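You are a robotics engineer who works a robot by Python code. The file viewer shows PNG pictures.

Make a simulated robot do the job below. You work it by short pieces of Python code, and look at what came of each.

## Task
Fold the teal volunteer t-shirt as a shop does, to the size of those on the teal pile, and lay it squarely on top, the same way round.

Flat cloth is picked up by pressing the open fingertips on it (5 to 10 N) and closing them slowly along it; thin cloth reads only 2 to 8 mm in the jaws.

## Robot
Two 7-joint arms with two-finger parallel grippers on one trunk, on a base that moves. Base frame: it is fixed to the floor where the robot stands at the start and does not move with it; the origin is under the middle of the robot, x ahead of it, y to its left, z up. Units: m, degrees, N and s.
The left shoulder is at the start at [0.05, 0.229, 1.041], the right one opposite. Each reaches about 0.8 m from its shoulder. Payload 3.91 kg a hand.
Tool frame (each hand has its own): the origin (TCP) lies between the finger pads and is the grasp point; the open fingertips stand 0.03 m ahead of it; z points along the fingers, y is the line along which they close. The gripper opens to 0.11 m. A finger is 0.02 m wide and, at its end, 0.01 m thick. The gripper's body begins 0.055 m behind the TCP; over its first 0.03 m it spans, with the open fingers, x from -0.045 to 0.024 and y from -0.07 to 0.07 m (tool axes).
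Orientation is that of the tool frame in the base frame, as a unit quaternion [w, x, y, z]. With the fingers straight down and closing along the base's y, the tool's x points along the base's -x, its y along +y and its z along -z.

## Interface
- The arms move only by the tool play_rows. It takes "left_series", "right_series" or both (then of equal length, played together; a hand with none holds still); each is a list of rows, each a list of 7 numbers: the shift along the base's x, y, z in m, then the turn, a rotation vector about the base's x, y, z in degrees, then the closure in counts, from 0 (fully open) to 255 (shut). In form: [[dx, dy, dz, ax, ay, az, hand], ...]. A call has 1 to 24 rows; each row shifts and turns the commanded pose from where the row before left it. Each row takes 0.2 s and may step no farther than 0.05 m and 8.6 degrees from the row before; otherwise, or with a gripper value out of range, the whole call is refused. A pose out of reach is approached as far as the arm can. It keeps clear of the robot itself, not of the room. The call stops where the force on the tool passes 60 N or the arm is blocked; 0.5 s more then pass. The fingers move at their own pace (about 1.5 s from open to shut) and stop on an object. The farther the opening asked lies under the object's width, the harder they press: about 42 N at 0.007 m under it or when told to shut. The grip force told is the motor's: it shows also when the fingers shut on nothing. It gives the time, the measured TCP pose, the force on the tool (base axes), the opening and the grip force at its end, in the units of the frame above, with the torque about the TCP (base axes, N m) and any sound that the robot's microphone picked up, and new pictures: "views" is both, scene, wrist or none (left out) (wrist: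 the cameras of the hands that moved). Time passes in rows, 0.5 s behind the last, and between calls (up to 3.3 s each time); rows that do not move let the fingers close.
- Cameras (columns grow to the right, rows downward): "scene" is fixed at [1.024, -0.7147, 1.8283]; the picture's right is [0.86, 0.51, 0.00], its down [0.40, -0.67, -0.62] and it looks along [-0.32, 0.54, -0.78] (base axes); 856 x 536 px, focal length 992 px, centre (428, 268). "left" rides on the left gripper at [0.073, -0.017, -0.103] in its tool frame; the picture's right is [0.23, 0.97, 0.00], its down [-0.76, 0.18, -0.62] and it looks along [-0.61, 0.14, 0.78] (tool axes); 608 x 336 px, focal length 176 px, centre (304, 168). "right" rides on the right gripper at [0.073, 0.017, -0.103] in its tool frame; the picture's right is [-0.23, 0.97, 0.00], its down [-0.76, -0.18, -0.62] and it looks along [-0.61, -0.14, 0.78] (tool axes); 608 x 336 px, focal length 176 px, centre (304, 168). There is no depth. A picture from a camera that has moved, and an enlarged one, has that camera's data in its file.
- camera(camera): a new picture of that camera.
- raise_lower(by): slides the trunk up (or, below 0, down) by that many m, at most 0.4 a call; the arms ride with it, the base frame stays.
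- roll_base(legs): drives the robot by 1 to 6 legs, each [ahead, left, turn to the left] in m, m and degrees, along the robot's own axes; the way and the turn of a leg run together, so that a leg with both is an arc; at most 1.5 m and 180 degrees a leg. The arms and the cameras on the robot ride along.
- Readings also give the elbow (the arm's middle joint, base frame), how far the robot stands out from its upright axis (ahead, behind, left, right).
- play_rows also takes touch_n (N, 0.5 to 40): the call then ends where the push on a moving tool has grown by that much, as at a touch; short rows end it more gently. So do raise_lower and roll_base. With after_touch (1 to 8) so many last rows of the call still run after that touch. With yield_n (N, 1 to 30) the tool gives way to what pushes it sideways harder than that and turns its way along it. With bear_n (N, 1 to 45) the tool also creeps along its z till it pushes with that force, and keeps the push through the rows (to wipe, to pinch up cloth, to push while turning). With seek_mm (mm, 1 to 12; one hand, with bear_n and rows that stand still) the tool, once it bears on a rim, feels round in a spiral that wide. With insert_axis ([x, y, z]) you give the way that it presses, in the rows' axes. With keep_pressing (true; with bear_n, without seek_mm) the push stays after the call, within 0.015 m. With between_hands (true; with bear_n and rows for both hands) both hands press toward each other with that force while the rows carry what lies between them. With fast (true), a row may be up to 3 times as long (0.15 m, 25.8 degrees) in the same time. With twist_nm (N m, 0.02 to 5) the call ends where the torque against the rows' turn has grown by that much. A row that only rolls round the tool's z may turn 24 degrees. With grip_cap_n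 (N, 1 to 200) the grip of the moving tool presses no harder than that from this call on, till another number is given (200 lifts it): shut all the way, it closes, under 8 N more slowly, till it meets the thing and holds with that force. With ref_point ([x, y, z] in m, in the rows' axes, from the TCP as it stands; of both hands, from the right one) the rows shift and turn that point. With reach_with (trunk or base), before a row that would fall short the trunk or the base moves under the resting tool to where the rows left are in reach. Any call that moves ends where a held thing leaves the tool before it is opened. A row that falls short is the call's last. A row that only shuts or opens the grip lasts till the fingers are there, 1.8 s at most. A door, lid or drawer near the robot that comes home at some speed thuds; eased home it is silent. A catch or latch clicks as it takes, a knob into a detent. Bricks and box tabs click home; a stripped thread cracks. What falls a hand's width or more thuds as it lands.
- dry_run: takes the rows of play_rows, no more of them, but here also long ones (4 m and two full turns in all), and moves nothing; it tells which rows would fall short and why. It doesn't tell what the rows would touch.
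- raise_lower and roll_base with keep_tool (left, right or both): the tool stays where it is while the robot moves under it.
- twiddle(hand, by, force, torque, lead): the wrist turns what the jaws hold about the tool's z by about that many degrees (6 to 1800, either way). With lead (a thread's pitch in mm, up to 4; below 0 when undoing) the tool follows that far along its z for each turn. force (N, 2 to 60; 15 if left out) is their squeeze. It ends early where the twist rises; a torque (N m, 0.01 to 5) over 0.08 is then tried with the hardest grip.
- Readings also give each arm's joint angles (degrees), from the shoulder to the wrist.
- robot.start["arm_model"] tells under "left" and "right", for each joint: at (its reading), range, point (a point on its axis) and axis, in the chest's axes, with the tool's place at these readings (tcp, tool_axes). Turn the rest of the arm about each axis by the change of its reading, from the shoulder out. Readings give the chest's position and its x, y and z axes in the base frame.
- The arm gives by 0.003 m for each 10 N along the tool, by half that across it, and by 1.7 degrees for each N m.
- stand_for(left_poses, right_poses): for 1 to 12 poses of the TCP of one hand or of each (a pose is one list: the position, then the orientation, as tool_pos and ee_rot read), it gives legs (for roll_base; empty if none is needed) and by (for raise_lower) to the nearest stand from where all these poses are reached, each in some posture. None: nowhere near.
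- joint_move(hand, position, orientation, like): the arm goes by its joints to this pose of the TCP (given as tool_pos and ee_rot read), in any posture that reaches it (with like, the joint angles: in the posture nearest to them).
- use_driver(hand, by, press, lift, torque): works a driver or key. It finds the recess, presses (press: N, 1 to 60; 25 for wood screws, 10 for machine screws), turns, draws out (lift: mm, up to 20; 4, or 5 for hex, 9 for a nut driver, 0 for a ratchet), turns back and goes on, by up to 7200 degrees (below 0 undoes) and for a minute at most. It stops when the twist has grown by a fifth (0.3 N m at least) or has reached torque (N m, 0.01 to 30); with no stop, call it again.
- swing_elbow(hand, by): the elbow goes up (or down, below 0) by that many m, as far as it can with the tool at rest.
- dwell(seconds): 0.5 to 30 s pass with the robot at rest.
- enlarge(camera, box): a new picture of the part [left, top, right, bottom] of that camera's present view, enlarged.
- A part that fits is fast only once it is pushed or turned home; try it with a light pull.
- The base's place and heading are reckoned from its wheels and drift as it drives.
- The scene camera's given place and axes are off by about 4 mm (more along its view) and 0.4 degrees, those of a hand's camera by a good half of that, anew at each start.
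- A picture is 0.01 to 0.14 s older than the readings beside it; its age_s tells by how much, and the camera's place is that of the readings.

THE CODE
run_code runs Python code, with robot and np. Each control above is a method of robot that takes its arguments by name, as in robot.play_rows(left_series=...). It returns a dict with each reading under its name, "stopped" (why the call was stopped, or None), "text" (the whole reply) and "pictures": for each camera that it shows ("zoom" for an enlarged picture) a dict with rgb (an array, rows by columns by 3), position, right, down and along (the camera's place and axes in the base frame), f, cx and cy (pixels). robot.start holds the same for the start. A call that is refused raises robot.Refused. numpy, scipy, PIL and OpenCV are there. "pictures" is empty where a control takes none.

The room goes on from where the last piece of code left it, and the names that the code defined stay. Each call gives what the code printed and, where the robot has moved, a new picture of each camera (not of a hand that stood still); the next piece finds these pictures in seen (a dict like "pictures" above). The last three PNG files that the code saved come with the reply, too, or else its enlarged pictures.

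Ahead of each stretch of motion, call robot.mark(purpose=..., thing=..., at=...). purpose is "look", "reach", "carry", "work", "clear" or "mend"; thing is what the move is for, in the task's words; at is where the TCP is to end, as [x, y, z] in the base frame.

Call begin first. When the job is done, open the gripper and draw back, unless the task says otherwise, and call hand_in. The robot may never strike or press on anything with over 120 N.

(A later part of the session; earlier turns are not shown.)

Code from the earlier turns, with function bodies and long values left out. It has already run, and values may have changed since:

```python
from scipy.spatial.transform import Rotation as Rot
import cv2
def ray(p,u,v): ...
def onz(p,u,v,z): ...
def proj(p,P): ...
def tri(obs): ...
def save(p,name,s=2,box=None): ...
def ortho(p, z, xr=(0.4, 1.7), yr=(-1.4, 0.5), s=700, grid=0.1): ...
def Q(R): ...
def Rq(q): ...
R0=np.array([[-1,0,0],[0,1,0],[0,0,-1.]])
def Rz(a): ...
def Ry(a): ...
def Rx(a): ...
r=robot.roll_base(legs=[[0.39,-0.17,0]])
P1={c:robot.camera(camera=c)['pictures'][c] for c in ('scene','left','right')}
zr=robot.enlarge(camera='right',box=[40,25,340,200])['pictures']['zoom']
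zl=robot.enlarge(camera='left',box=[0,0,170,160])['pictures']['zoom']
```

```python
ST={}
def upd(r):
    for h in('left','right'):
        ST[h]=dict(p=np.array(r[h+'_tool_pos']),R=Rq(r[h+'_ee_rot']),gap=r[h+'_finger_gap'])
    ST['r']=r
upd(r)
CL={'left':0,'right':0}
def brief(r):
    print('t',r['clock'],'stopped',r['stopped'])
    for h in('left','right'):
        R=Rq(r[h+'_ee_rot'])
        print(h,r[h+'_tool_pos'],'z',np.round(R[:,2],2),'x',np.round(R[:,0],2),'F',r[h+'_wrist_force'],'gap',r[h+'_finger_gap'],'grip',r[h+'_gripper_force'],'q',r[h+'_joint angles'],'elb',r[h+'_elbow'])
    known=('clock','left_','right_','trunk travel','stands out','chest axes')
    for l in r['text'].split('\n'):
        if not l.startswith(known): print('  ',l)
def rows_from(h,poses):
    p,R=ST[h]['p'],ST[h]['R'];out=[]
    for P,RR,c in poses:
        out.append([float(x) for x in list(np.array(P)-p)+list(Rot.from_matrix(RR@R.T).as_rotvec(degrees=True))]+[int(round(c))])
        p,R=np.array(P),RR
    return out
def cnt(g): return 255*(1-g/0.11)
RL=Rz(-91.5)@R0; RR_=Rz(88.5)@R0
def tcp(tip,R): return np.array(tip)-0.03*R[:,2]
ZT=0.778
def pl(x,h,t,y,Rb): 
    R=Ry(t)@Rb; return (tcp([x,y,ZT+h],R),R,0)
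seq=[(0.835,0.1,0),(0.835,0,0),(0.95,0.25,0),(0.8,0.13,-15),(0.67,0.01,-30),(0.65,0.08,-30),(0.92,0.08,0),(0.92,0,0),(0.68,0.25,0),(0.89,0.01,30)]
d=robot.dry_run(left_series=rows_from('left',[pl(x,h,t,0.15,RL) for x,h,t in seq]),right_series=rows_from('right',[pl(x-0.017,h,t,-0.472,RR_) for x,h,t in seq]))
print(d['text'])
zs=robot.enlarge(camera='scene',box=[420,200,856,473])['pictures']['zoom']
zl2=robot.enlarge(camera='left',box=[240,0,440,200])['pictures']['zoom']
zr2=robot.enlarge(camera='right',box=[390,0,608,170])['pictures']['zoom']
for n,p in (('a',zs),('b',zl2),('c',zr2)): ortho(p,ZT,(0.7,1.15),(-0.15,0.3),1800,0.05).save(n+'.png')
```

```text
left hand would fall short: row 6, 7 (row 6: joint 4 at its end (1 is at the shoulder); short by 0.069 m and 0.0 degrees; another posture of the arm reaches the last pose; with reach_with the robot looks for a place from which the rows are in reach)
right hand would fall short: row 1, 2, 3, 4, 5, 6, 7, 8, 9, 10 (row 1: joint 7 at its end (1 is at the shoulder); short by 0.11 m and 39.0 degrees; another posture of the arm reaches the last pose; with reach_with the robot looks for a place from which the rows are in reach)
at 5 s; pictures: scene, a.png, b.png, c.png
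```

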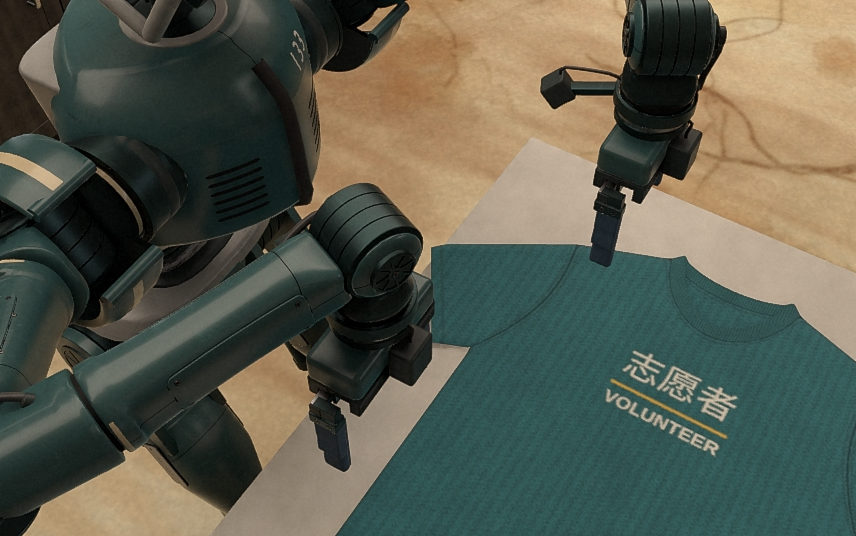

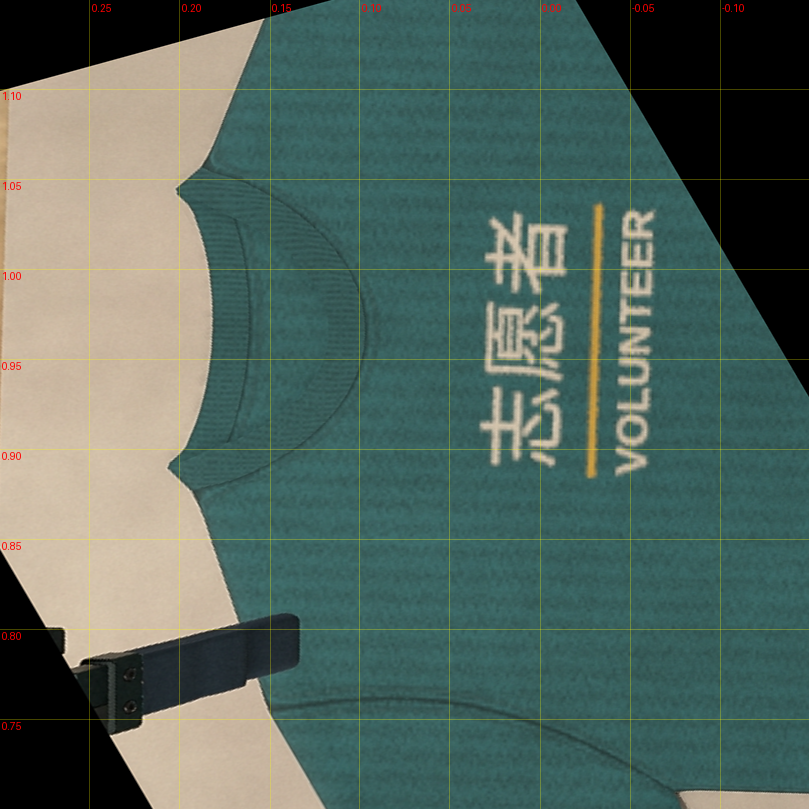

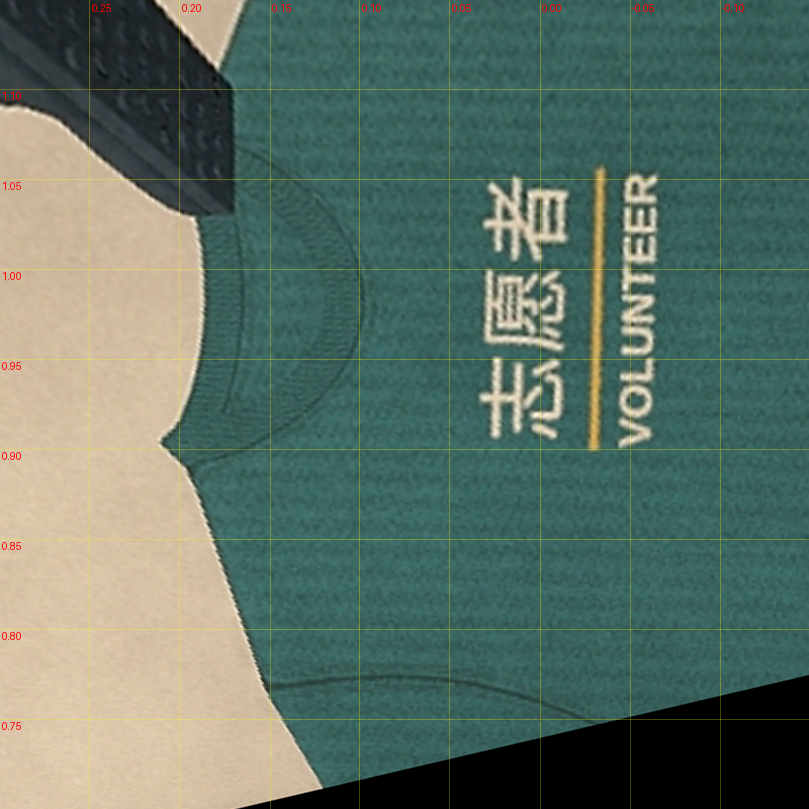

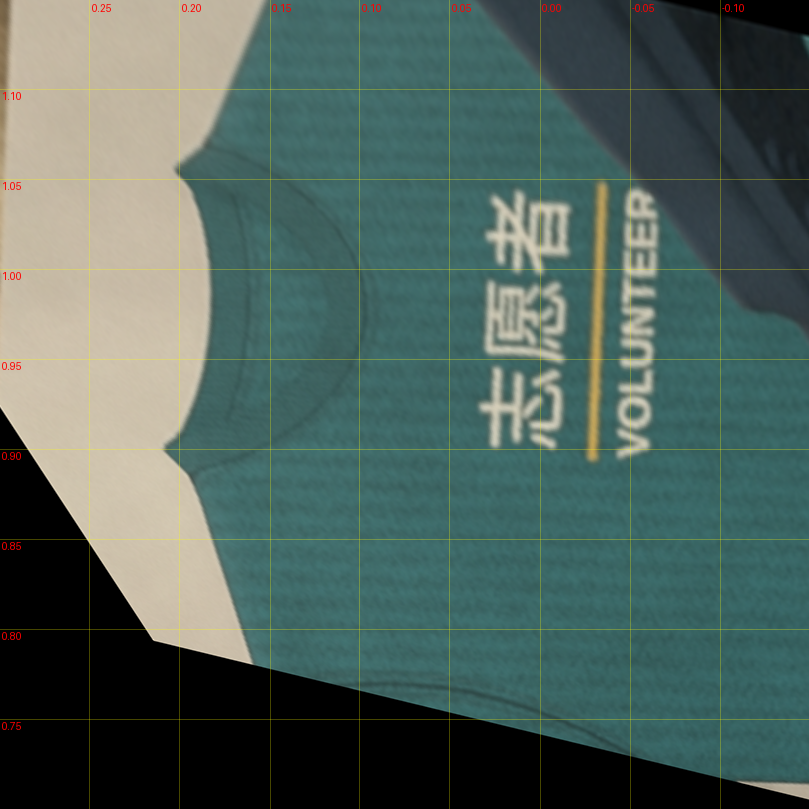

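```python
from scipy.spatial.transform import Slerp
from scipy.interpolate import PchipInterpolator, CubicSpline
def ease(n,a=0.2):
    t=(np.arange(n)+.5)/n
    v=np.minimum(1,np.minimum(t/a,(1-t)/a)); s=np.cumsum(v); return s/s[-1]
def path(h,wps,n,c=None,a=0.2,knots=None):
    """wps: list of (tcp,R); smooth curve from present pose, n rows"""
    Ps=np.array([ST[h]['p']]+[w[0] for w in wps]);Rs=Rot.from_matrix([ST[h]['R']]+[w[1] for w in wps])
    if knots is None:
        d=np.linalg.norm(np.diff(Ps,axis=0),axis=1)+1e-4; k=np.r_[0,np.cumsum(d)]/d.sum()
    else: k=np.array(knots,float)
    s=np.clip(ease(n,a),0,1); k[-1]=1
    f=PchipInterpolator(k,Ps); sl=Slerp(k,Rs)
    c0=CL[h]; c=c0 if c is None else c
    return [(f(x),sl(x).as_matrix(),c0+(c-c0)*min(1,x*1.3)) for x in s]
def chk(rows): 
    a=np.array(rows); return round(np.linalg.norm(a[:,:3],axis=1).max(),3),round(np.linalg.norm(a[:,3:6],axis=1).max(),1)
def go(L=None,R=None,dry=False,raw=False,**kw):
    a={}
    if L is not None: a['left_series']=L if raw else rows_from('left',L)
    if R is not None: a['right_series']=R if raw else rows_from('right',R)
    if dry:
        print([chk(v) for v in a.values()],robot.dry_run(**a)['text']); return
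    kw.setdefault('views','none')
    r=robot.play_rows(**a,**kw); upd(r)
    for h in('left','right'):
        if h+'_series' in a: CL[h]=a[h+'_series'][-1][6]
    brief(r); return r
def snap(cs=('scene','left','right')): return {c:robot.camera(camera=c)['pictures'][c] for c in cs}
RH=Rz(-91.5)@R0
seq=[(0.835,0.1,0),(0.835,0,0),(0.95,0.25,0),(0.8,0.13,-12),(0.675,0.01,-25),(0.68,0.06,-15),(0.92,0.08,0),(0.92,0,0),(0.68,0.25,0),(0.90,0.01,25)]
d=robot.dry_run(left_series=rows_from('left',[pl(x,h,t,0.15,RH) for x,h,t in seq]),right_series=rows_from('right',[pl(x-0.017,h,t,-0.472,RH) for x,h,t in seq]))
print(d['text'])
ZT=0.782
L=path('left',[(tcp([0.838,0.15,ZT+0.08],RH),RH)],15,cnt(0.06))
R=path('right',[(tcp([0.822,-0.472,ZT+0.08],RH),RH)],15,cnt(0.06))
go(L,R,dry=True)
if 'short' not in d['text']:
    robot.mark(purpose='reach',thing='teal volunteer t-shirt, near fold line at shoulder and hem',at=[0.838,0.15,0.812])
    r=go(L,R)
    P2=snap()
    ortho(P2['left'],ZT,(0.65,1.15),(-0.15,0.3),1800,0.05).save('a.png');ortho(P2['right'],ZT,(0.6,1.25),(-0.85,-0.35),1500,0.05).save('b.png')
```

```text
left hand would fall short: row 6 (row 6: joint 4 at its end (1 is at the shoulder); short by 0.027 m and 5.0 degrees; another posture of the arm reaches the last pose; with reach_with the robot looks for a place from which the rows are in reach)
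right hand would fall short: row 5, 6 (row 5: joint 4 at its end (1 is at the shoulder); short by 0.075 m and 5.0 degrees; another posture of the arm reaches the last pose; with reach_with the robot looks for a place from which the rows are in reach)
[(np.float64(0.028), np.float64(7.6)), (np.float64(0.022), np.float64(7.6))] every row is in reach
at 5 s; pictures: scene
```

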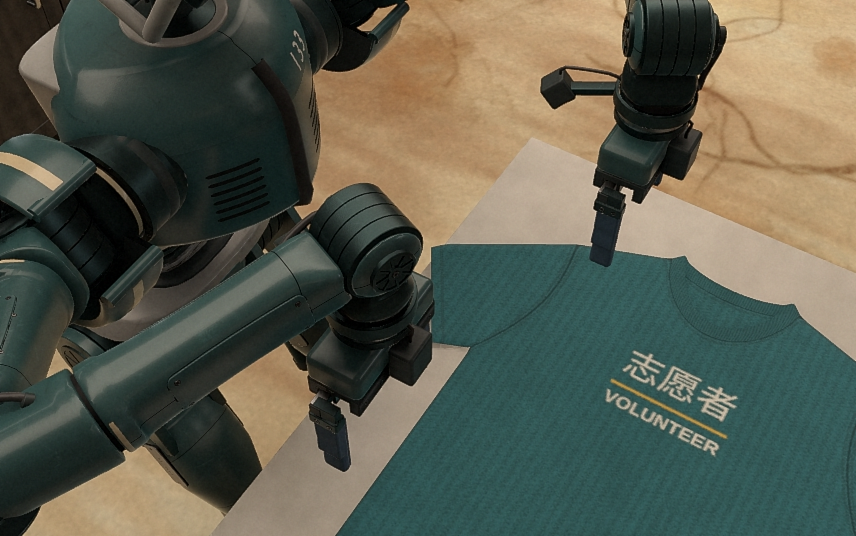

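```python
AM=robot.start['arm_model']
def fk(h,q):
    m=AM[h];pts=[np.array(p,float) for p in m['point']]+[np.array(m['tcp'],float)];ax=[np.array(a,float)/np.linalg.norm(a) for a in m['axis']]
    R=np.array(m['tool_axes']).T
    for i in range(7):
        T=Rot.from_rotvec(ax[i]*np.radians(q[i]-m['at'][i])).as_matrix()
        for j in range(i+1,8): pts[j]=pts[i]+T@(pts[j]-pts[i])
        for j in range(i+1,7): ax[j]=T@ax[j]
        R=T@R
    return pts,R
for q4 in (2,10,20,30,130,140,144):
    q=list(AM['left']['at']);q[3]=q4;p,_=fk('left',q);print(q4,np.linalg.norm(p[5]-p[1]))
def test(seq):
    d=robot.dry_run(left_series=rows_from('left',[pl(x,h,t,0.15,RH) for x,h,t in seq]),right_series=rows_from('right',[pl(x-0.017,h,t,-0.472,RH) for x,h,t in seq]))
    print(seq[4:],'\n   ',d['text'])
for x1,t1,t2 in ((0.70,-15,15),(0.71,-20,15),(0.69,-10,20),(0.72,-20,10)):
    test([(0.835,0.1,0),(0.835,0,0),(x1+0.29,0.25,0),(x1+0.14,0.13,t1/2),(x1,0.01,t1),(x1+0.02,0.05,t1/2),(x1+0.25,0.08,0),(x1+0.25,0,0),(x1,0.25,0),(x1+0.225,0.01,t2)])
```

```text
2 0.6105625104720088
10 0.6111251320728543
20 0.6076437209966156
30 0.5995390586773505
130 0.29419969170545196
140 0.24641492907968088
144 0.22675993429102867
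[(0.7, 0.01, -15), (0.72, 0.05, -7.5), (0.95, 0.08, 0), (0.95, 0, 0), (0.7, 0.25, 0), (0.9249999999999999, 0.01, 15)] 
    every row is in reach
[(0.71, 0.01, -20), (0.73, 0.05, -10.0), (0.96, 0.08, 0), (0.96, 0, 0), (0.71, 0.25, 0), (0.9349999999999999, 0.01, 15)] 
    every row is in reach
[(0.69, 0.01, -10), (0.71, 0.05, -5.0), (0.94, 0.08, 0), (0.94, 0, 0), (0.69, 0.25, 0), (0.9149999999999999, 0.01, 20)] 
    every row is in reach
[(0.72, 0.01, -20), (0.74, 0.05, -10.0), (0.97, 0.08, 0), (0.97, 0, 0), (0.72, 0.25, 0), (0.945, 0.01, 10)] 
    every row is in reach
at 5 s; pictures: scene
```

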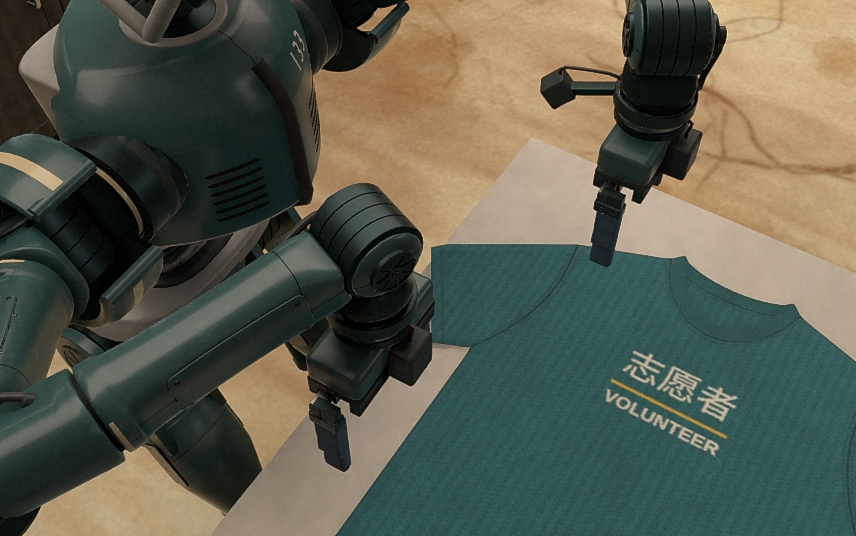

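```python
robot.mark(purpose='reach',thing='teal volunteer t-shirt, near fold line at shoulder and hem',at=[0.838,0.15,0.812])
r=go(L,R)
P2=snap()
ortho(P2['left'],ZT,(0.65,1.15),(-0.15,0.3),1800,0.05).save('a.png');ortho(P2['right'],ZT,(0.6,1.25),(-0.85,-0.35),1500,0.05).save('b.png')
```

```text
t 8.4 stopped None
left [0.8378, 0.1499, 0.8919] z [ 0.   -0.01 -1.  ] x [ 0.03  1.   -0.01] F [-0.1, -0.1, -0.1] gap 0.06 grip 0.0 q [90.6, 64.6, -105.4, 104.8, 86.6, -75.4, -50.7] elb [0.605, 0.3251, 1.157]
right [0.8227, -0.4722, 0.8923] z [-0.  0. -1.] x [ 0.03  1.   -0.  ] F [-0.3, 0.1, 0.1] gap 0.0601 grip 0.0 q [99.1, 61.3, -116.2, 109.6, -91.9, 71.5, -40.9] elb [0.617, -0.668, 1.1789]
   left joints allow a turn about the tool's z of: [120.0, -220.0]
   right joints allow a turn about the tool's z of: [210.0, -130.0]
   robot x, y, heading: [0.4061, -0.1753, 0.1]
   chest position: [0.4035, -0.1755, 1.1611]
at 8 s; pictures: scene, right, left, a.png, b.png
```

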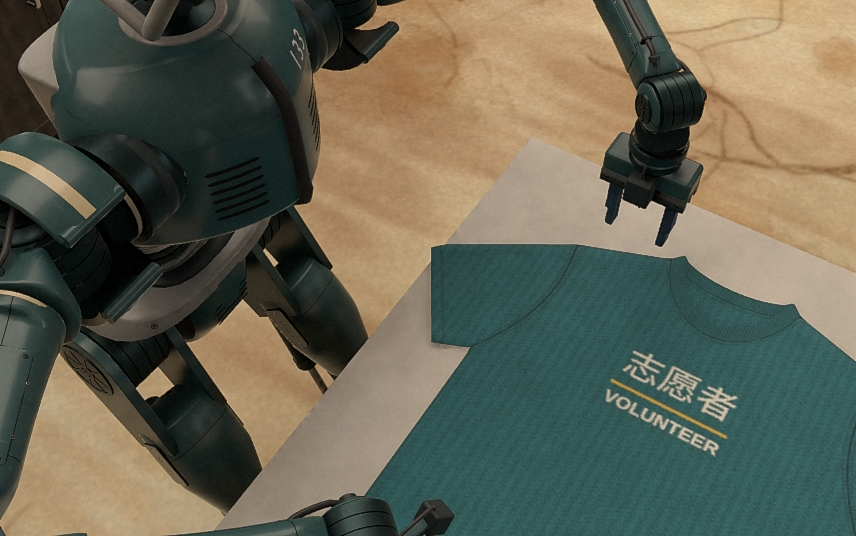

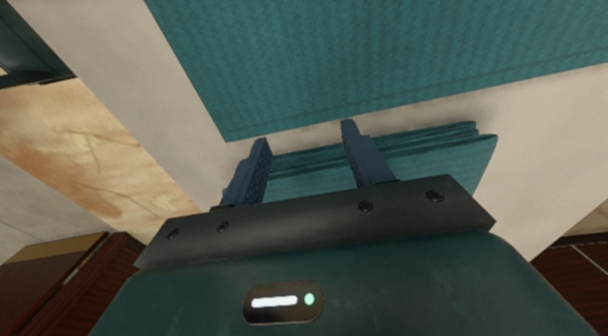

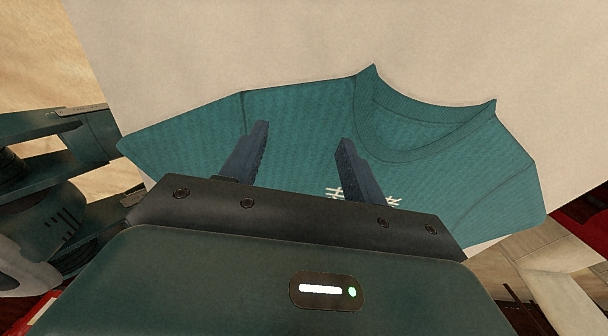

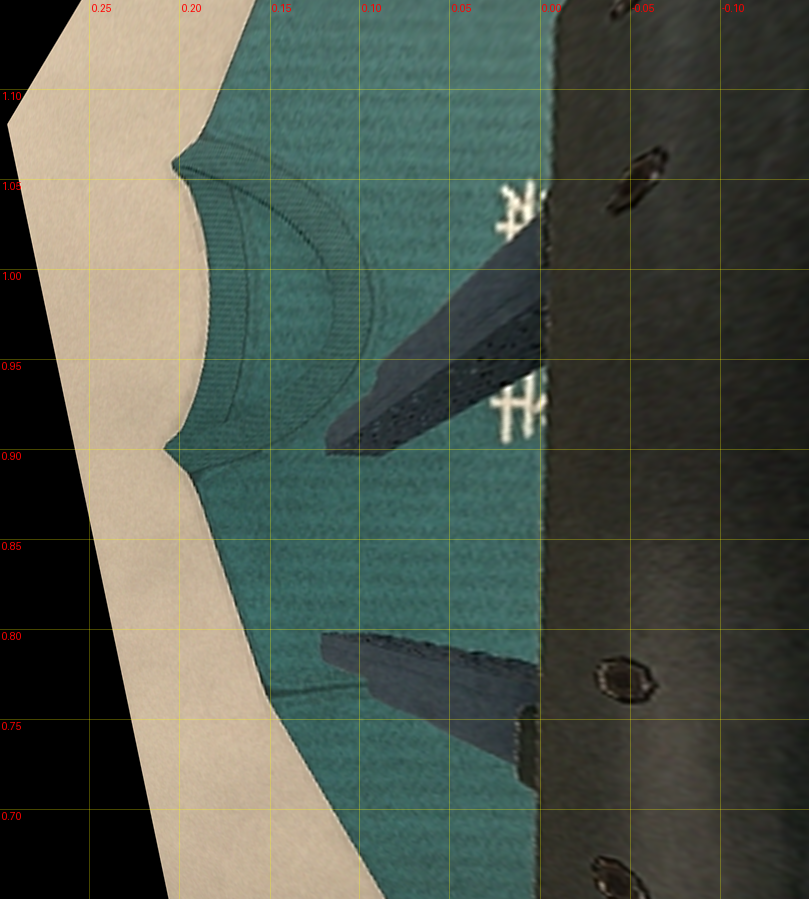

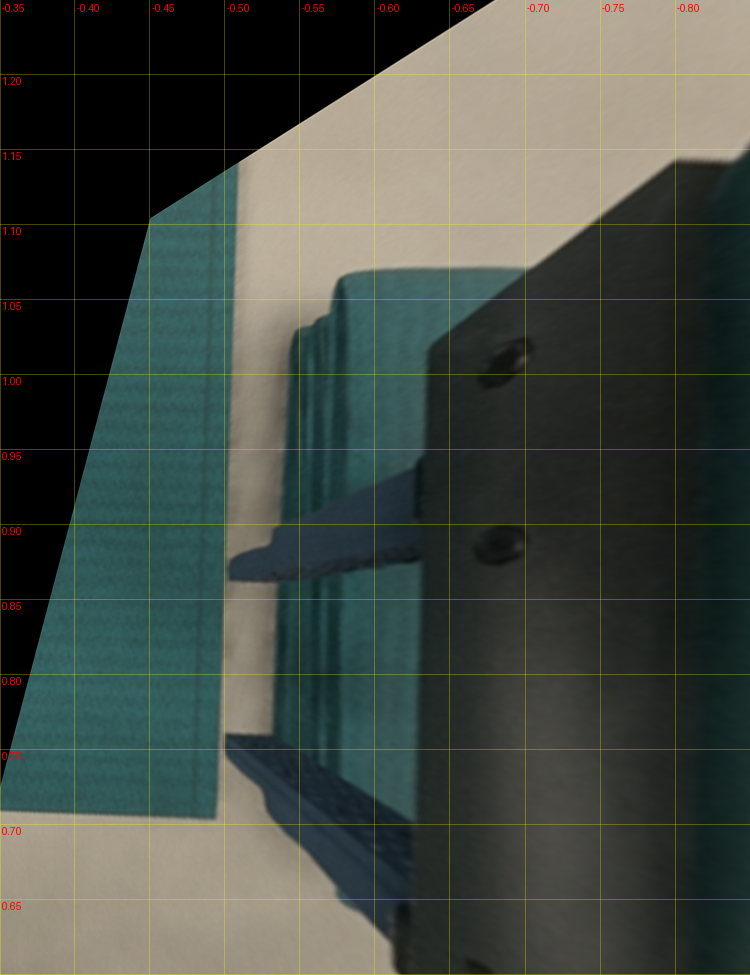

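```python
L=path('left',[([0.835,0.15,0.823],RH)],5,a=0.35);R=path('right',[([0.821,-0.472,0.823],RH)],5,a=0.35)
r=go(L,R)
def still(h,n,c=None): return [[0,0,0,0,0,0,int(CL[h] if c is None else c)] for i in range(n)]
r=go(still('left',7),still('right',7),raw=True,bear_n=7,keep_pressing=True)
```

```text
t 9.9 stopped None
left [0.8355, 0.15, 0.8229] z [-0.  0. -1.] x [0.02 1.   0.  ] F [-0.4, 0.0, -0.1] gap 0.06 grip 0.0 q [84.1, 61.3, -109.6, 100.6, 82.2, -66.7, -49.7] elb [0.618, 0.316, 1.1361]
right [0.8209, -0.4716, 0.8228] z [-0. -0. -1.] x [ 0.03  1.   -0.  ] F [-0.1, 0.2, 0.0] gap 0.0601 grip 0.0 q [92.0, 57.7, -120.4, 105.3, -97.1, 62.2, -39.5] elb [0.633, -0.6571, 1.1564]
   left joints allow a turn about the tool's z of: [120.0, -220.0]
   right joints allow a turn about the tool's z of: [210.0, -130.0]
   robot x, y, heading: [0.4061, -0.1753, 0.1]
   chest position: [0.4036, -0.1752, 1.1596]
t 11.6 stopped None
left [0.8359, 0.1498, 0.8154] z [ 0.01  0.   -1.  ] x [0.02 1.   0.  ] F [-1.7, 0.4, 8.4] gap 0.0599 grip 0.1 q [83.0, 60.8, -109.6, 99.9, 81.2, -65.3, -49.5] elb [0.6201, 0.3149, 1.1319]
right [0.8209, -0.4715, 0.8108] z [-0. -0. -1.] x [ 0.03  1.   -0.  ] F [-0.8, -0.6, 7.1] gap 0.0601 grip 0.0 q [90.2, 56.8, -120.6, 104.0, -97.9, 60.8, -39.4] elb [0.637, -0.6548, 1.1501]
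   left joints allow a turn about the tool's z of: [120.0, -220.0]
   right joints allow a turn about the tool's z of: [210.0, -130.0]
   robot x, y, heading: [0.4061, -0.1753, 0.1]
   chest position: [0.4024, -0.1754, 1.1596]
at 12 s; pictures: scene, right, left
```

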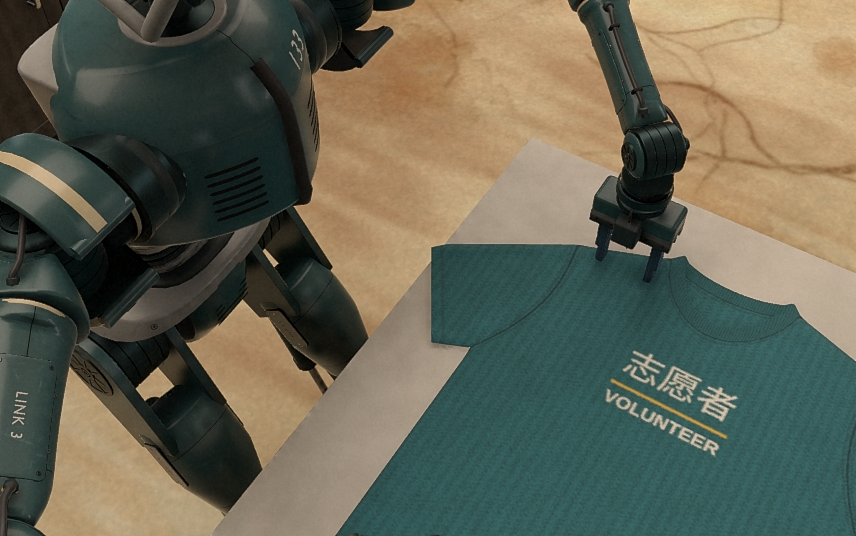

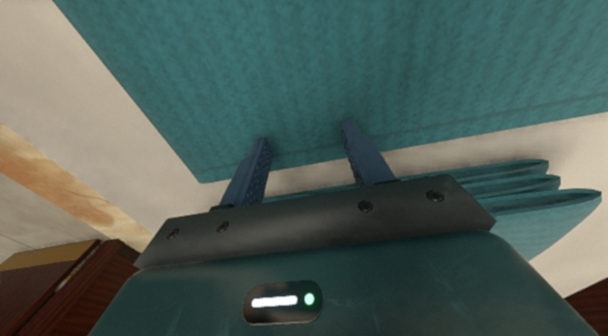

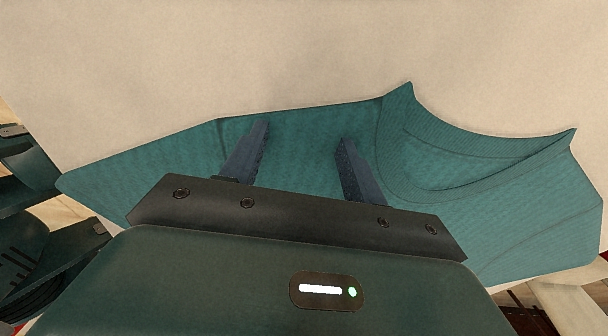

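```python
def closing(h,n=10,hold=2):
    return [[0,0,0,0,0,0,int(round(c))] for c in np.linspace(CL[h],255,n+1)[1:]]+[[0,0,0,0,0,0,255]]*hold
robot.mark(purpose='work',thing='teal volunteer t-shirt, pinch the near fold line',at=[0.835,0.15,0.815])
r=go(closing('left'),closing('right'),raw=True,bear_n=7)
robot.enlarge(camera='scene',box=[520,170,760,320]);robot.enlarge(camera='left',box=[200,70,420,200]);robot.enlarge(camera='right',box=[200,70,420,200])
```

```text
t 16.8 stopped None
left [0.8363, 0.1493, 0.8155] z [ 0. -0. -1.] x [0.03 1.   0.  ] F [-0.5, -1.3, 6.8] gap 0.0042 grip 41.8 q [82.8, 60.8, -109.3, 99.8, 81.4, -65.4, -50.1] elb [0.6201, 0.3149, 1.1319]
right [0.8218, -0.471, 0.8109] z [ 0.01  0.   -1.  ] x [0.03 1.   0.  ] F [0.4, 0.8, 7.5] gap 0.0032 grip 42.1 q [90.1, 57.1, -120.3, 104.3, -98.6, 60.3, -39.2] elb [0.6351, -0.6561, 1.1499]
   left joints allow a turn about the tool's z of: [120.0, -220.0]
   right joints allow a turn about the tool's z of: [210.0, -130.0]
   robot x, y, heading: [0.4061, -0.1752, 0.1]
   chest position: [0.4026, -0.1753, 1.1595]
at 17 s; pictures: scene, right, left, 042_zoom.png, 043_zoom.png, 044_zoom.png
```

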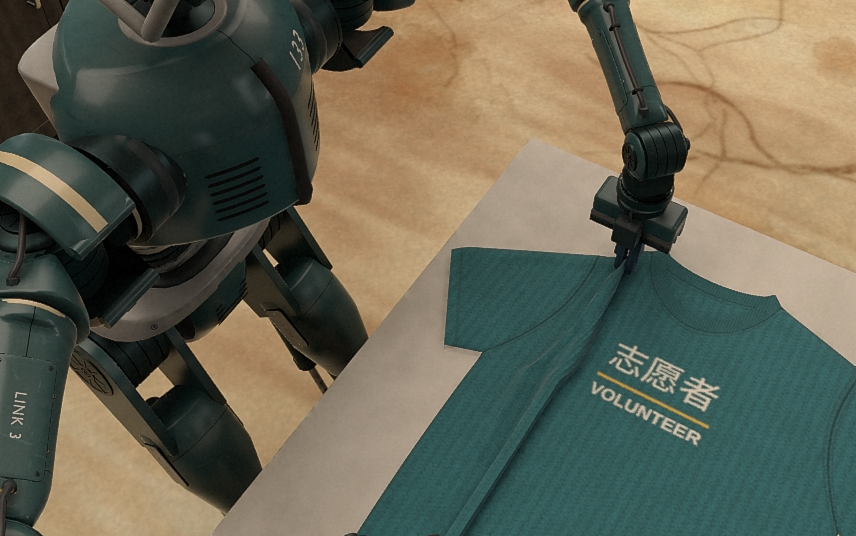

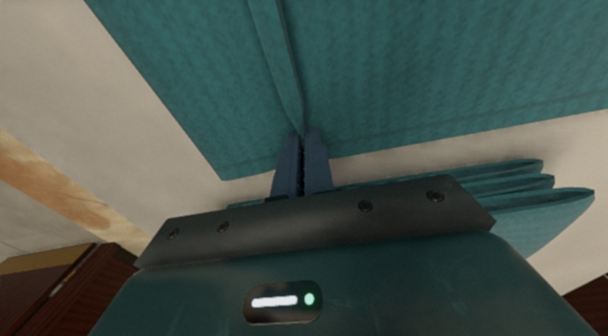

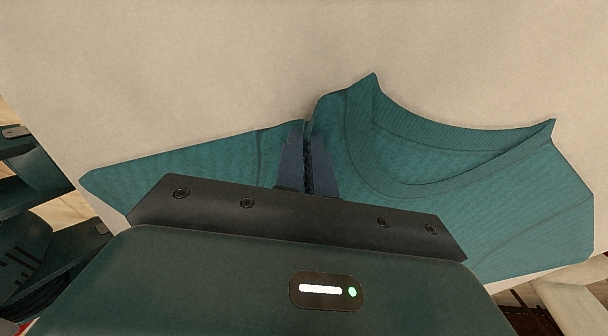

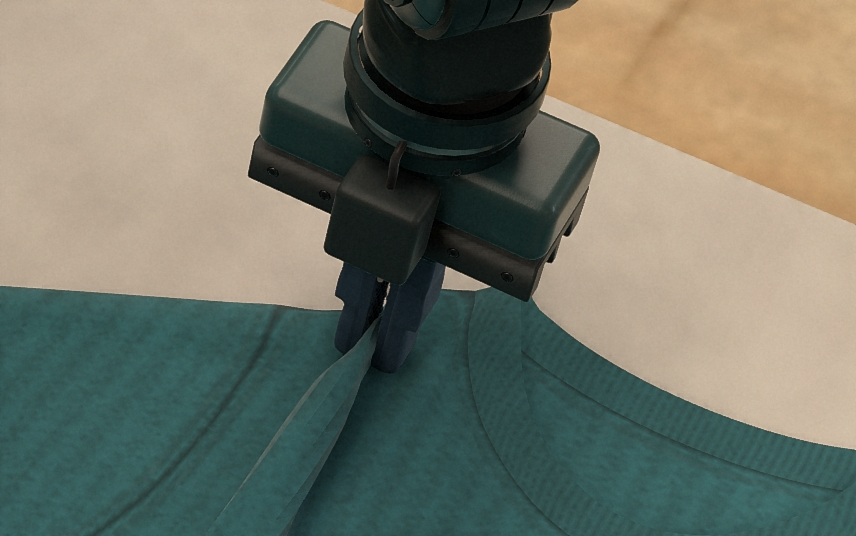

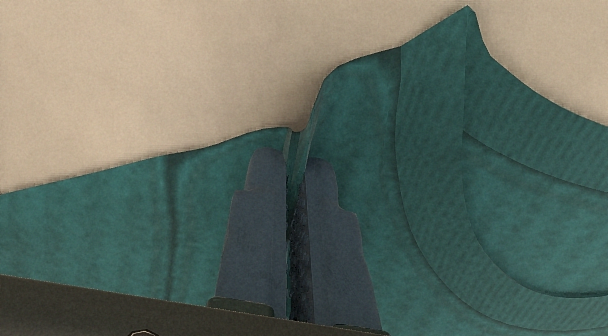

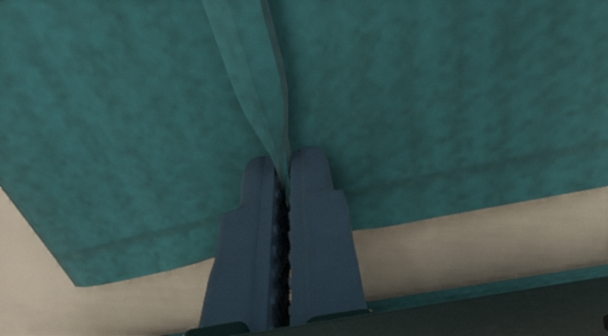

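```python
Z0={'left':0.7855,'right':0.781}
def wp(h,x,y,hh,t=0,Rb=None):
    R=Ry(t)@(RH if Rb is None else Rb); return (tcp([x,y,Z0[h]+hh],R),R)
cur=[(0.838,0.04),(0.87,0.13),(0.93,0.22),(0.98,0.26)]
L=path('left',[wp('left',x,0.152,hh) for x,hh in cur],14);R=path('right',[wp('right',x-0.014,-0.473,hh) for x,hh in cur],14)
go(L,R,dry=True)
robot.mark(purpose='work',thing='teal volunteer t-shirt, fold the near side under',at=[0.98,0.152,1.075])
r=go(L,R)
```

```text
[(np.float64(0.028), np.float64(0.1)), (np.float64(0.028), np.float64(0.3))] every row is in reach
t 20.2 stopped None
left [0.9794, 0.1522, 1.0717] z [-0.  0. -1.] x [0.02 1.   0.  ] F [-0.5, -1.4, -1.0] gap 0.0042 grip 41.5 q [104.6, 40.6, -96.9, 61.6, 98.5, -97.7, -70.3] elb [0.6951, 0.24, 1.2187]
right [0.9656, -0.4735, 1.0675] z [-0.01  0.   -1.  ] x [ 0.03  1.   -0.  ] F [-0.2, 1.1, -0.5] gap 0.0032 grip 42.4 q [109.5, 40.0, -105.5, 68.2, -75.1, 93.3, -62.1] elb [0.6901, -0.589, 1.237]
   left joints allow a turn about the tool's z of: [100.0, -240.0]
   right joints allow a turn about the tool's z of: [240.0, -110.0]
   robot x, y, heading: [0.4061, -0.1753, 0.1]
   chest position: [0.4035, -0.1751, 1.1589]
at 20 s; pictures: scene, right, left
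```

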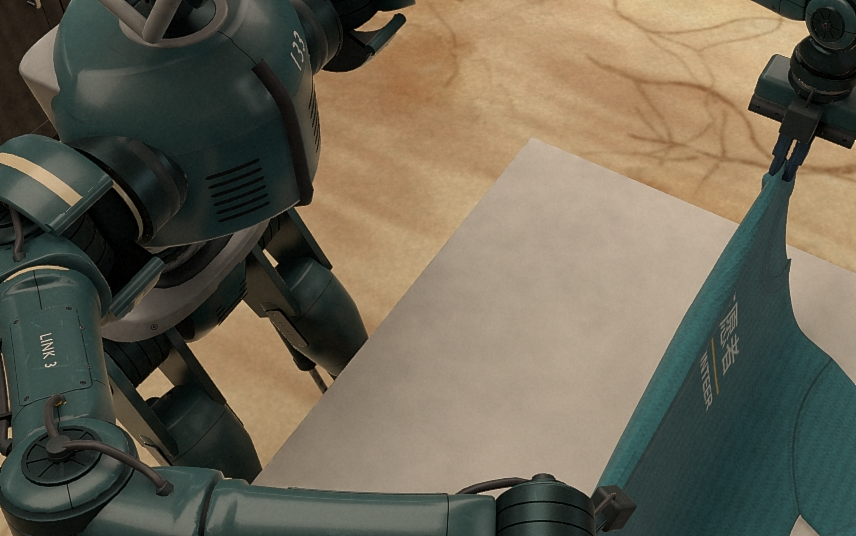

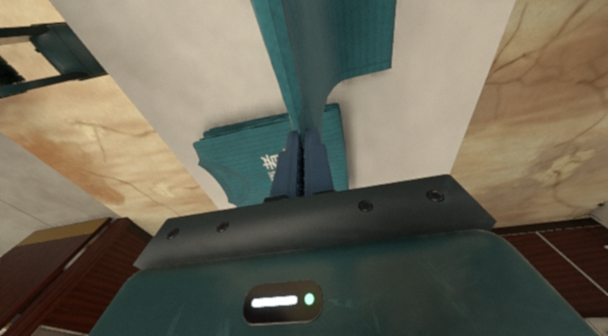

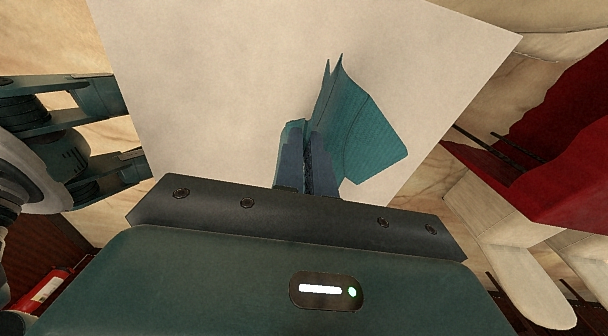

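```python
robot.enlarge(camera='scene',box=[560,130,856,536]);robot.enlarge(camera='left',box=[230,40,430,200]);robot.enlarge(camera='right',box=[190,0,420,170])
```

```text
at 21 s; pictures: 049_zoom.png, 050_zoom.png, 051_zoom.png
```

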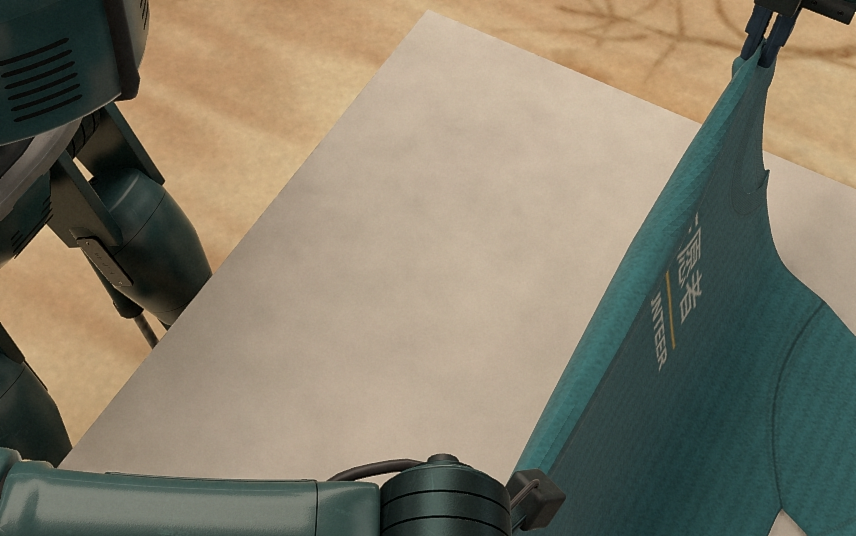

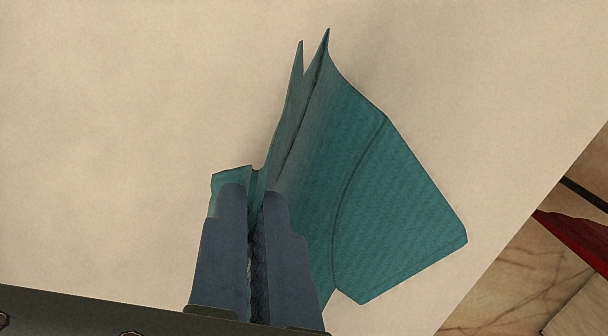

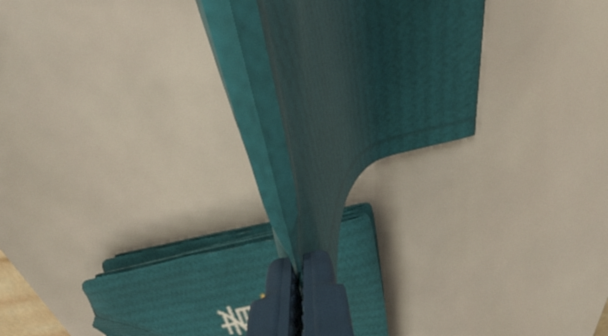

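```python
cur=[(0.94,0.235,0),(0.83,0.125,-8),(0.73,0.03,-16),(0.70,0.01,-18)]
L=path('left',[wp('left',x,0.156,hh,t) for x,hh,t in cur],20);R=path('right',[wp('right',x-0.01,-0.469,hh,t) for x,hh,t in cur],20)
go(L,R,dry=True)
robot.mark(purpose='work',thing='teal volunteer t-shirt, fold the near side under',at=list(map(float,L[-1][0])))
r=go(L,R)
```

```text
[(np.float64(0.024), np.float64(1.4)), (np.float64(0.024), np.float64(1.3))] every row is in reach
t 25.8 stopped None
left [0.6908, 0.1563, 0.8242] z [ 0.3  -0.   -0.95] x [0.03 1.   0.01] F [0.0, -0.7, 0.0] gap 0.0041 grip 42.2 q [75.1, 90.4, -115.5, 137.7, 40.3, -55.1, -27.7] elb [0.4669, 0.364, 1.1461]
right [0.6802, -0.469, 0.8205] z [ 0.3  -0.   -0.95] x [0.02 1.   0.  ] F [0.1, 0.6, 0.0] gap 0.0032 grip 41.5 q [79.1, 82.7, -123.2, 141.3, -146.7, 60.0, -12.5] elb [0.506, -0.71, 1.137]
   left joints allow a turn about the tool's z of: [140.0, -200.0]
   right joints allow a turn about the tool's z of: [180.0, -160.0]
   robot x, y, heading: [0.4061, -0.1753, 0.1]
   chest position: [0.4035, -0.1751, 1.1587]
at 26 s; pictures: scene, right, left
```

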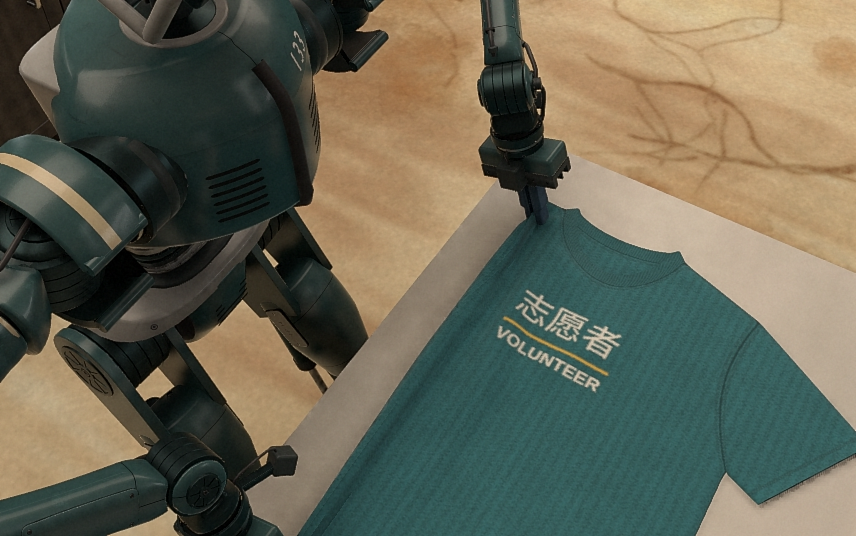

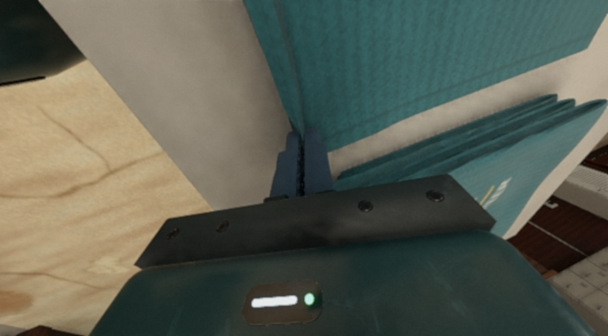

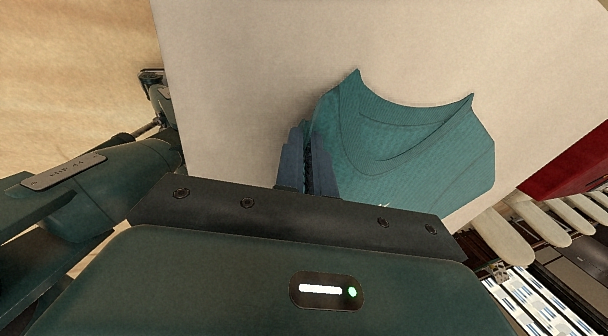

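```python
robot.mark(purpose='clear',thing='teal volunteer t-shirt',at=[0.70,0.156,0.87])
def rel(h,y,dx):
    p0=(ST[h]['p'],ST[h]['R'])
    out=[(p0[0]+[0,0,0.001],p0[1],215),(p0[0]+[0,0,0.003],p0[1],185),(p0[0]+[0,0,0.005],p0[1],170)]
    old=dict(ST[h]);oc=CL[h];ST[h]=dict(p=out[-1][0],R=p0[1]);CL[h]=170
    out+=path(h,[wp(h,0.698+dx,y,0.04,-7),wp(h,0.73+dx,y,0.08,0),wp(h,0.85+dx,y,0.10,0),wp(h,0.96+dx,y,0.09,0)],13,cnt(0.06),knots=[0,0.17,0.36,0.7,1])
    ST[h]=old;CL[h]=oc
    return out
L=rel('left',0.156,0);R=rel('right',-0.469,-0.01)
go(L,R,dry=True)
r=go(L,R)
P3=snap()
ortho(P3['scene'],0.787,(0.58,1.25),(-0.45,0.3),1400,0.05).save('c.png')
ortho(P3['left'],0.789,(0.6,1.25),(-0.15,0.3),1400,0.05).save('a.png');ortho(P3['right'],0.784,(0.6,1.25),(-0.85,-0.35),1400,0.05).save('b.png')
```

```text
[(np.float64(0.037), np.float64(5.8)), (np.float64(0.037), np.float64(5.8))] every row is in reach
t 29.4 stopped None
left [0.9593, 0.1559, 0.9056] z [ 0.01  0.01 -1.  ] x [0.03 1.   0.01] F [-0.2, -0.2, -0.1] gap 0.0587 grip 0.0 q [89.3, 46.0, -101.2, 71.5, 92.9, -78.6, -66.3] elb [0.683, 0.2629, 1.1529]
right [0.9499, -0.4693, 0.9005] z [ 0. -0. -1.] x [0.03 1.   0.  ] F [-0.3, 0.1, 0.1] gap 0.0592 grip 0.1 q [91.2, 43.8, -105.0, 76.1, -85.8, 76.2, -56.7] elb [0.6899, -0.605, 1.1592]
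   left joints allow a turn about the tool's z of: [100.0, -240.0]
   right joints allow a turn about the tool's z of: [230.0, -110.0]
   robot x, y, heading: [0.4061, -0.1753, 0.1]
   chest position: [0.4037, -0.1754, 1.1598]
at 29 s; pictures: scene, right, left, c.png, a.png, b.png
```

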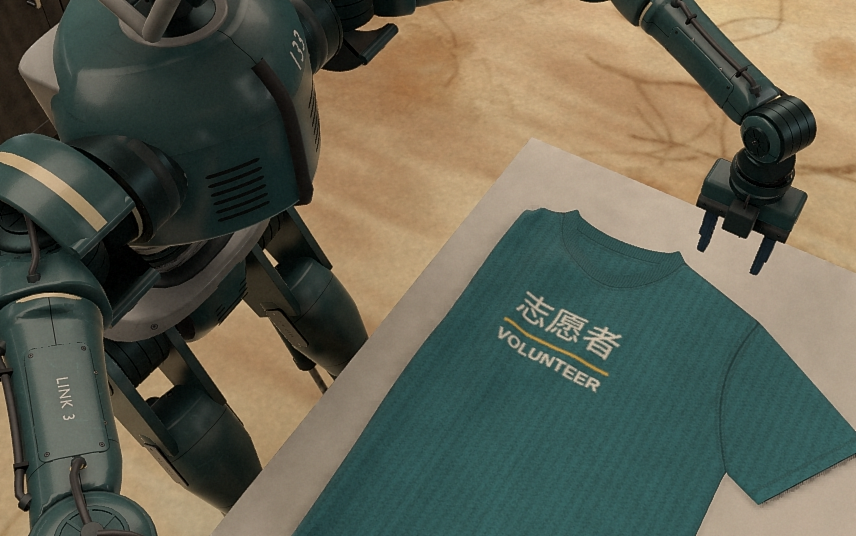

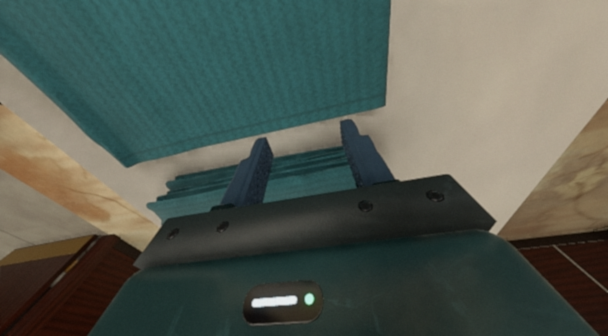

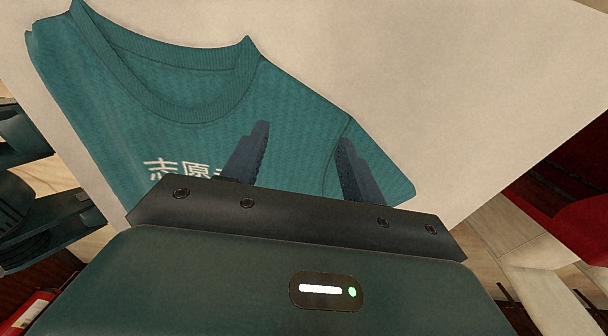

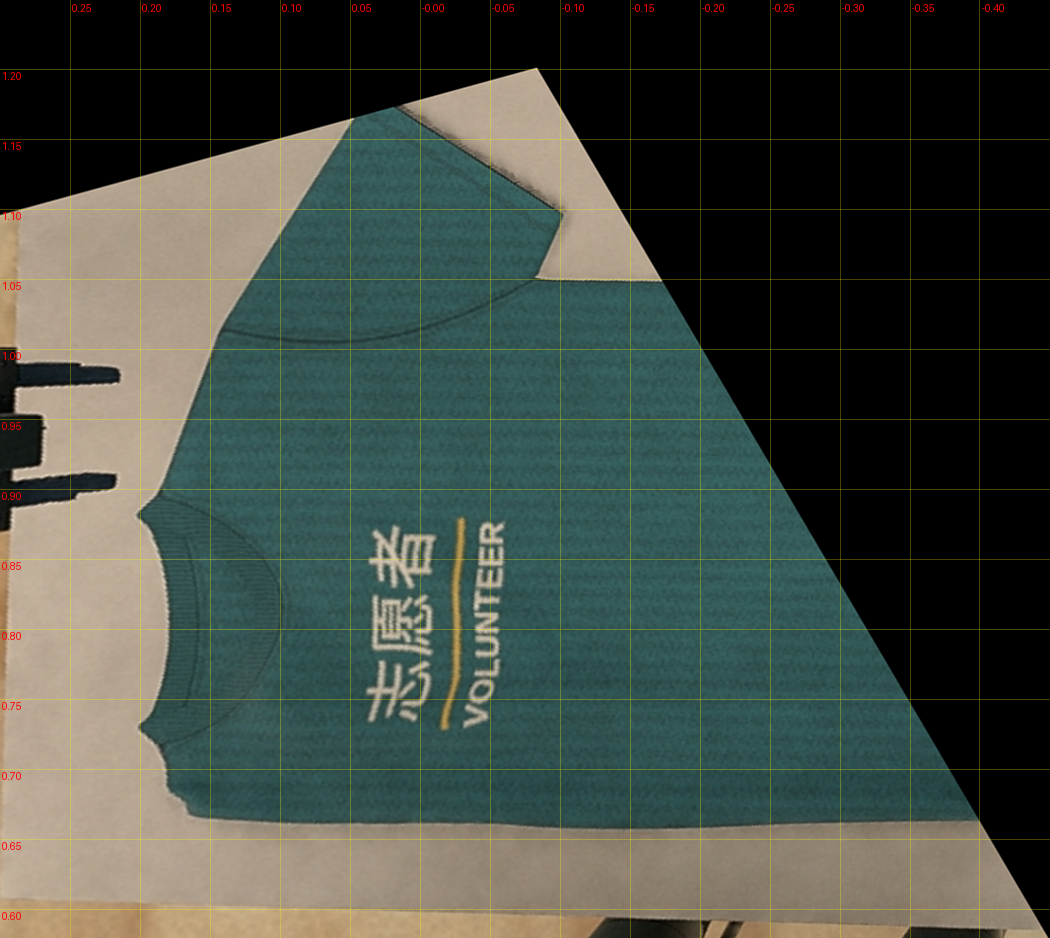

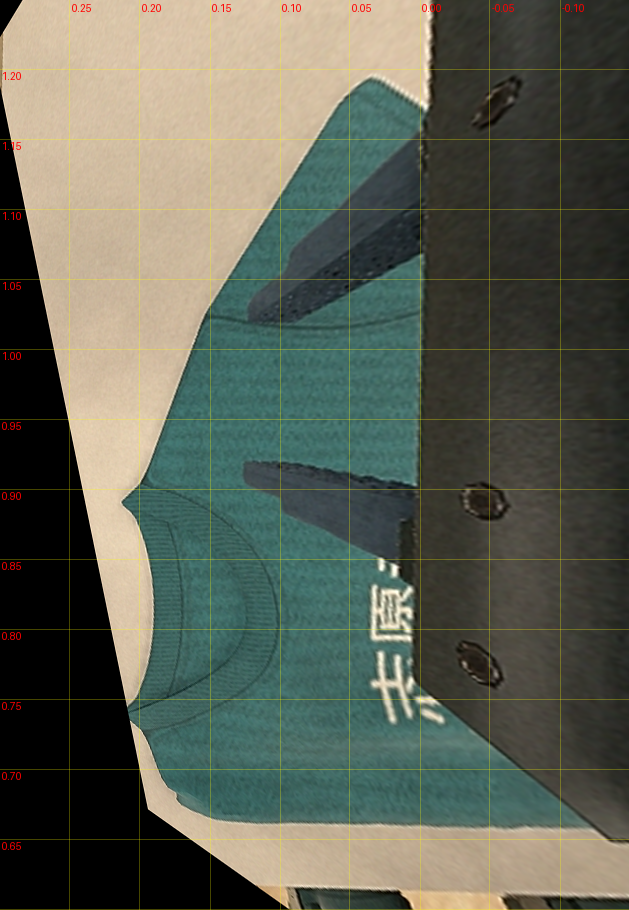

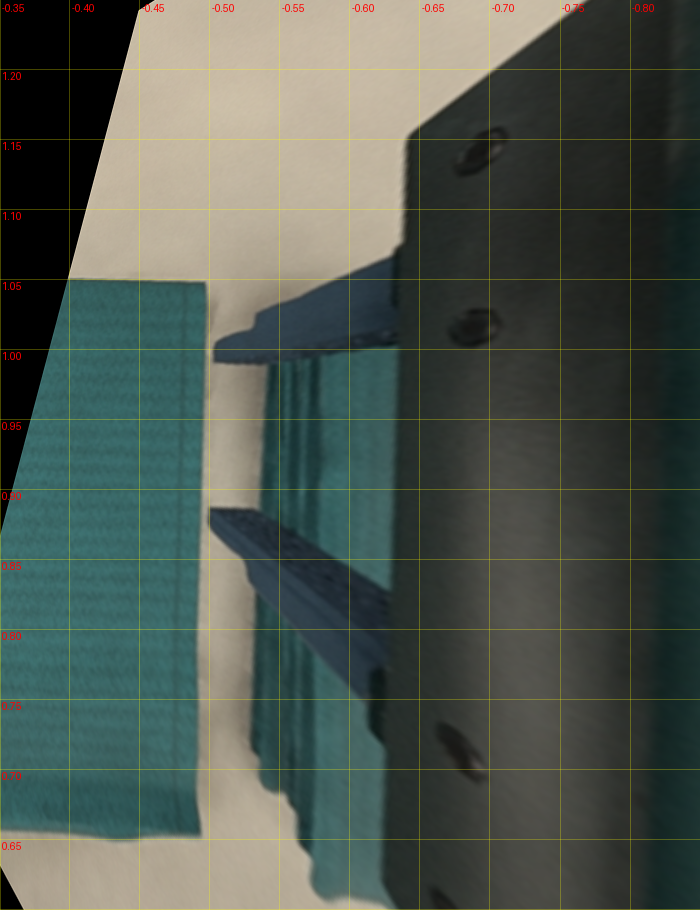

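```python
z1=robot.enlarge(camera='scene',box=[340,190,740,440])['pictures']['zoom']
z2=robot.enlarge(camera='left',box=[0,0,300,230])['pictures']['zoom']
z3=robot.enlarge(camera='right',box=[0,0,300,200])['pictures']['zoom']
def enh(p,name,s=1.5):
    g=p['rgb'][:,:,1].astype('f4');g=cv2.GaussianBlur(g,(0,0),2.0)
    m=(p['rgb'][:,:,1].astype(int)-p['rgb'][:,:,0])>20
    lo,hi=np.percentile(g[m],[1,99]);save(np.clip((g-lo)/(hi-lo)*255,0,255).astype('u1'),name,s)
enh(z1,'a.png',1.3);save(z2,'b.png',2);save(z3,'c.png',2)
```

```text
at 29 s; pictures: a.png, b.png, c.png
```

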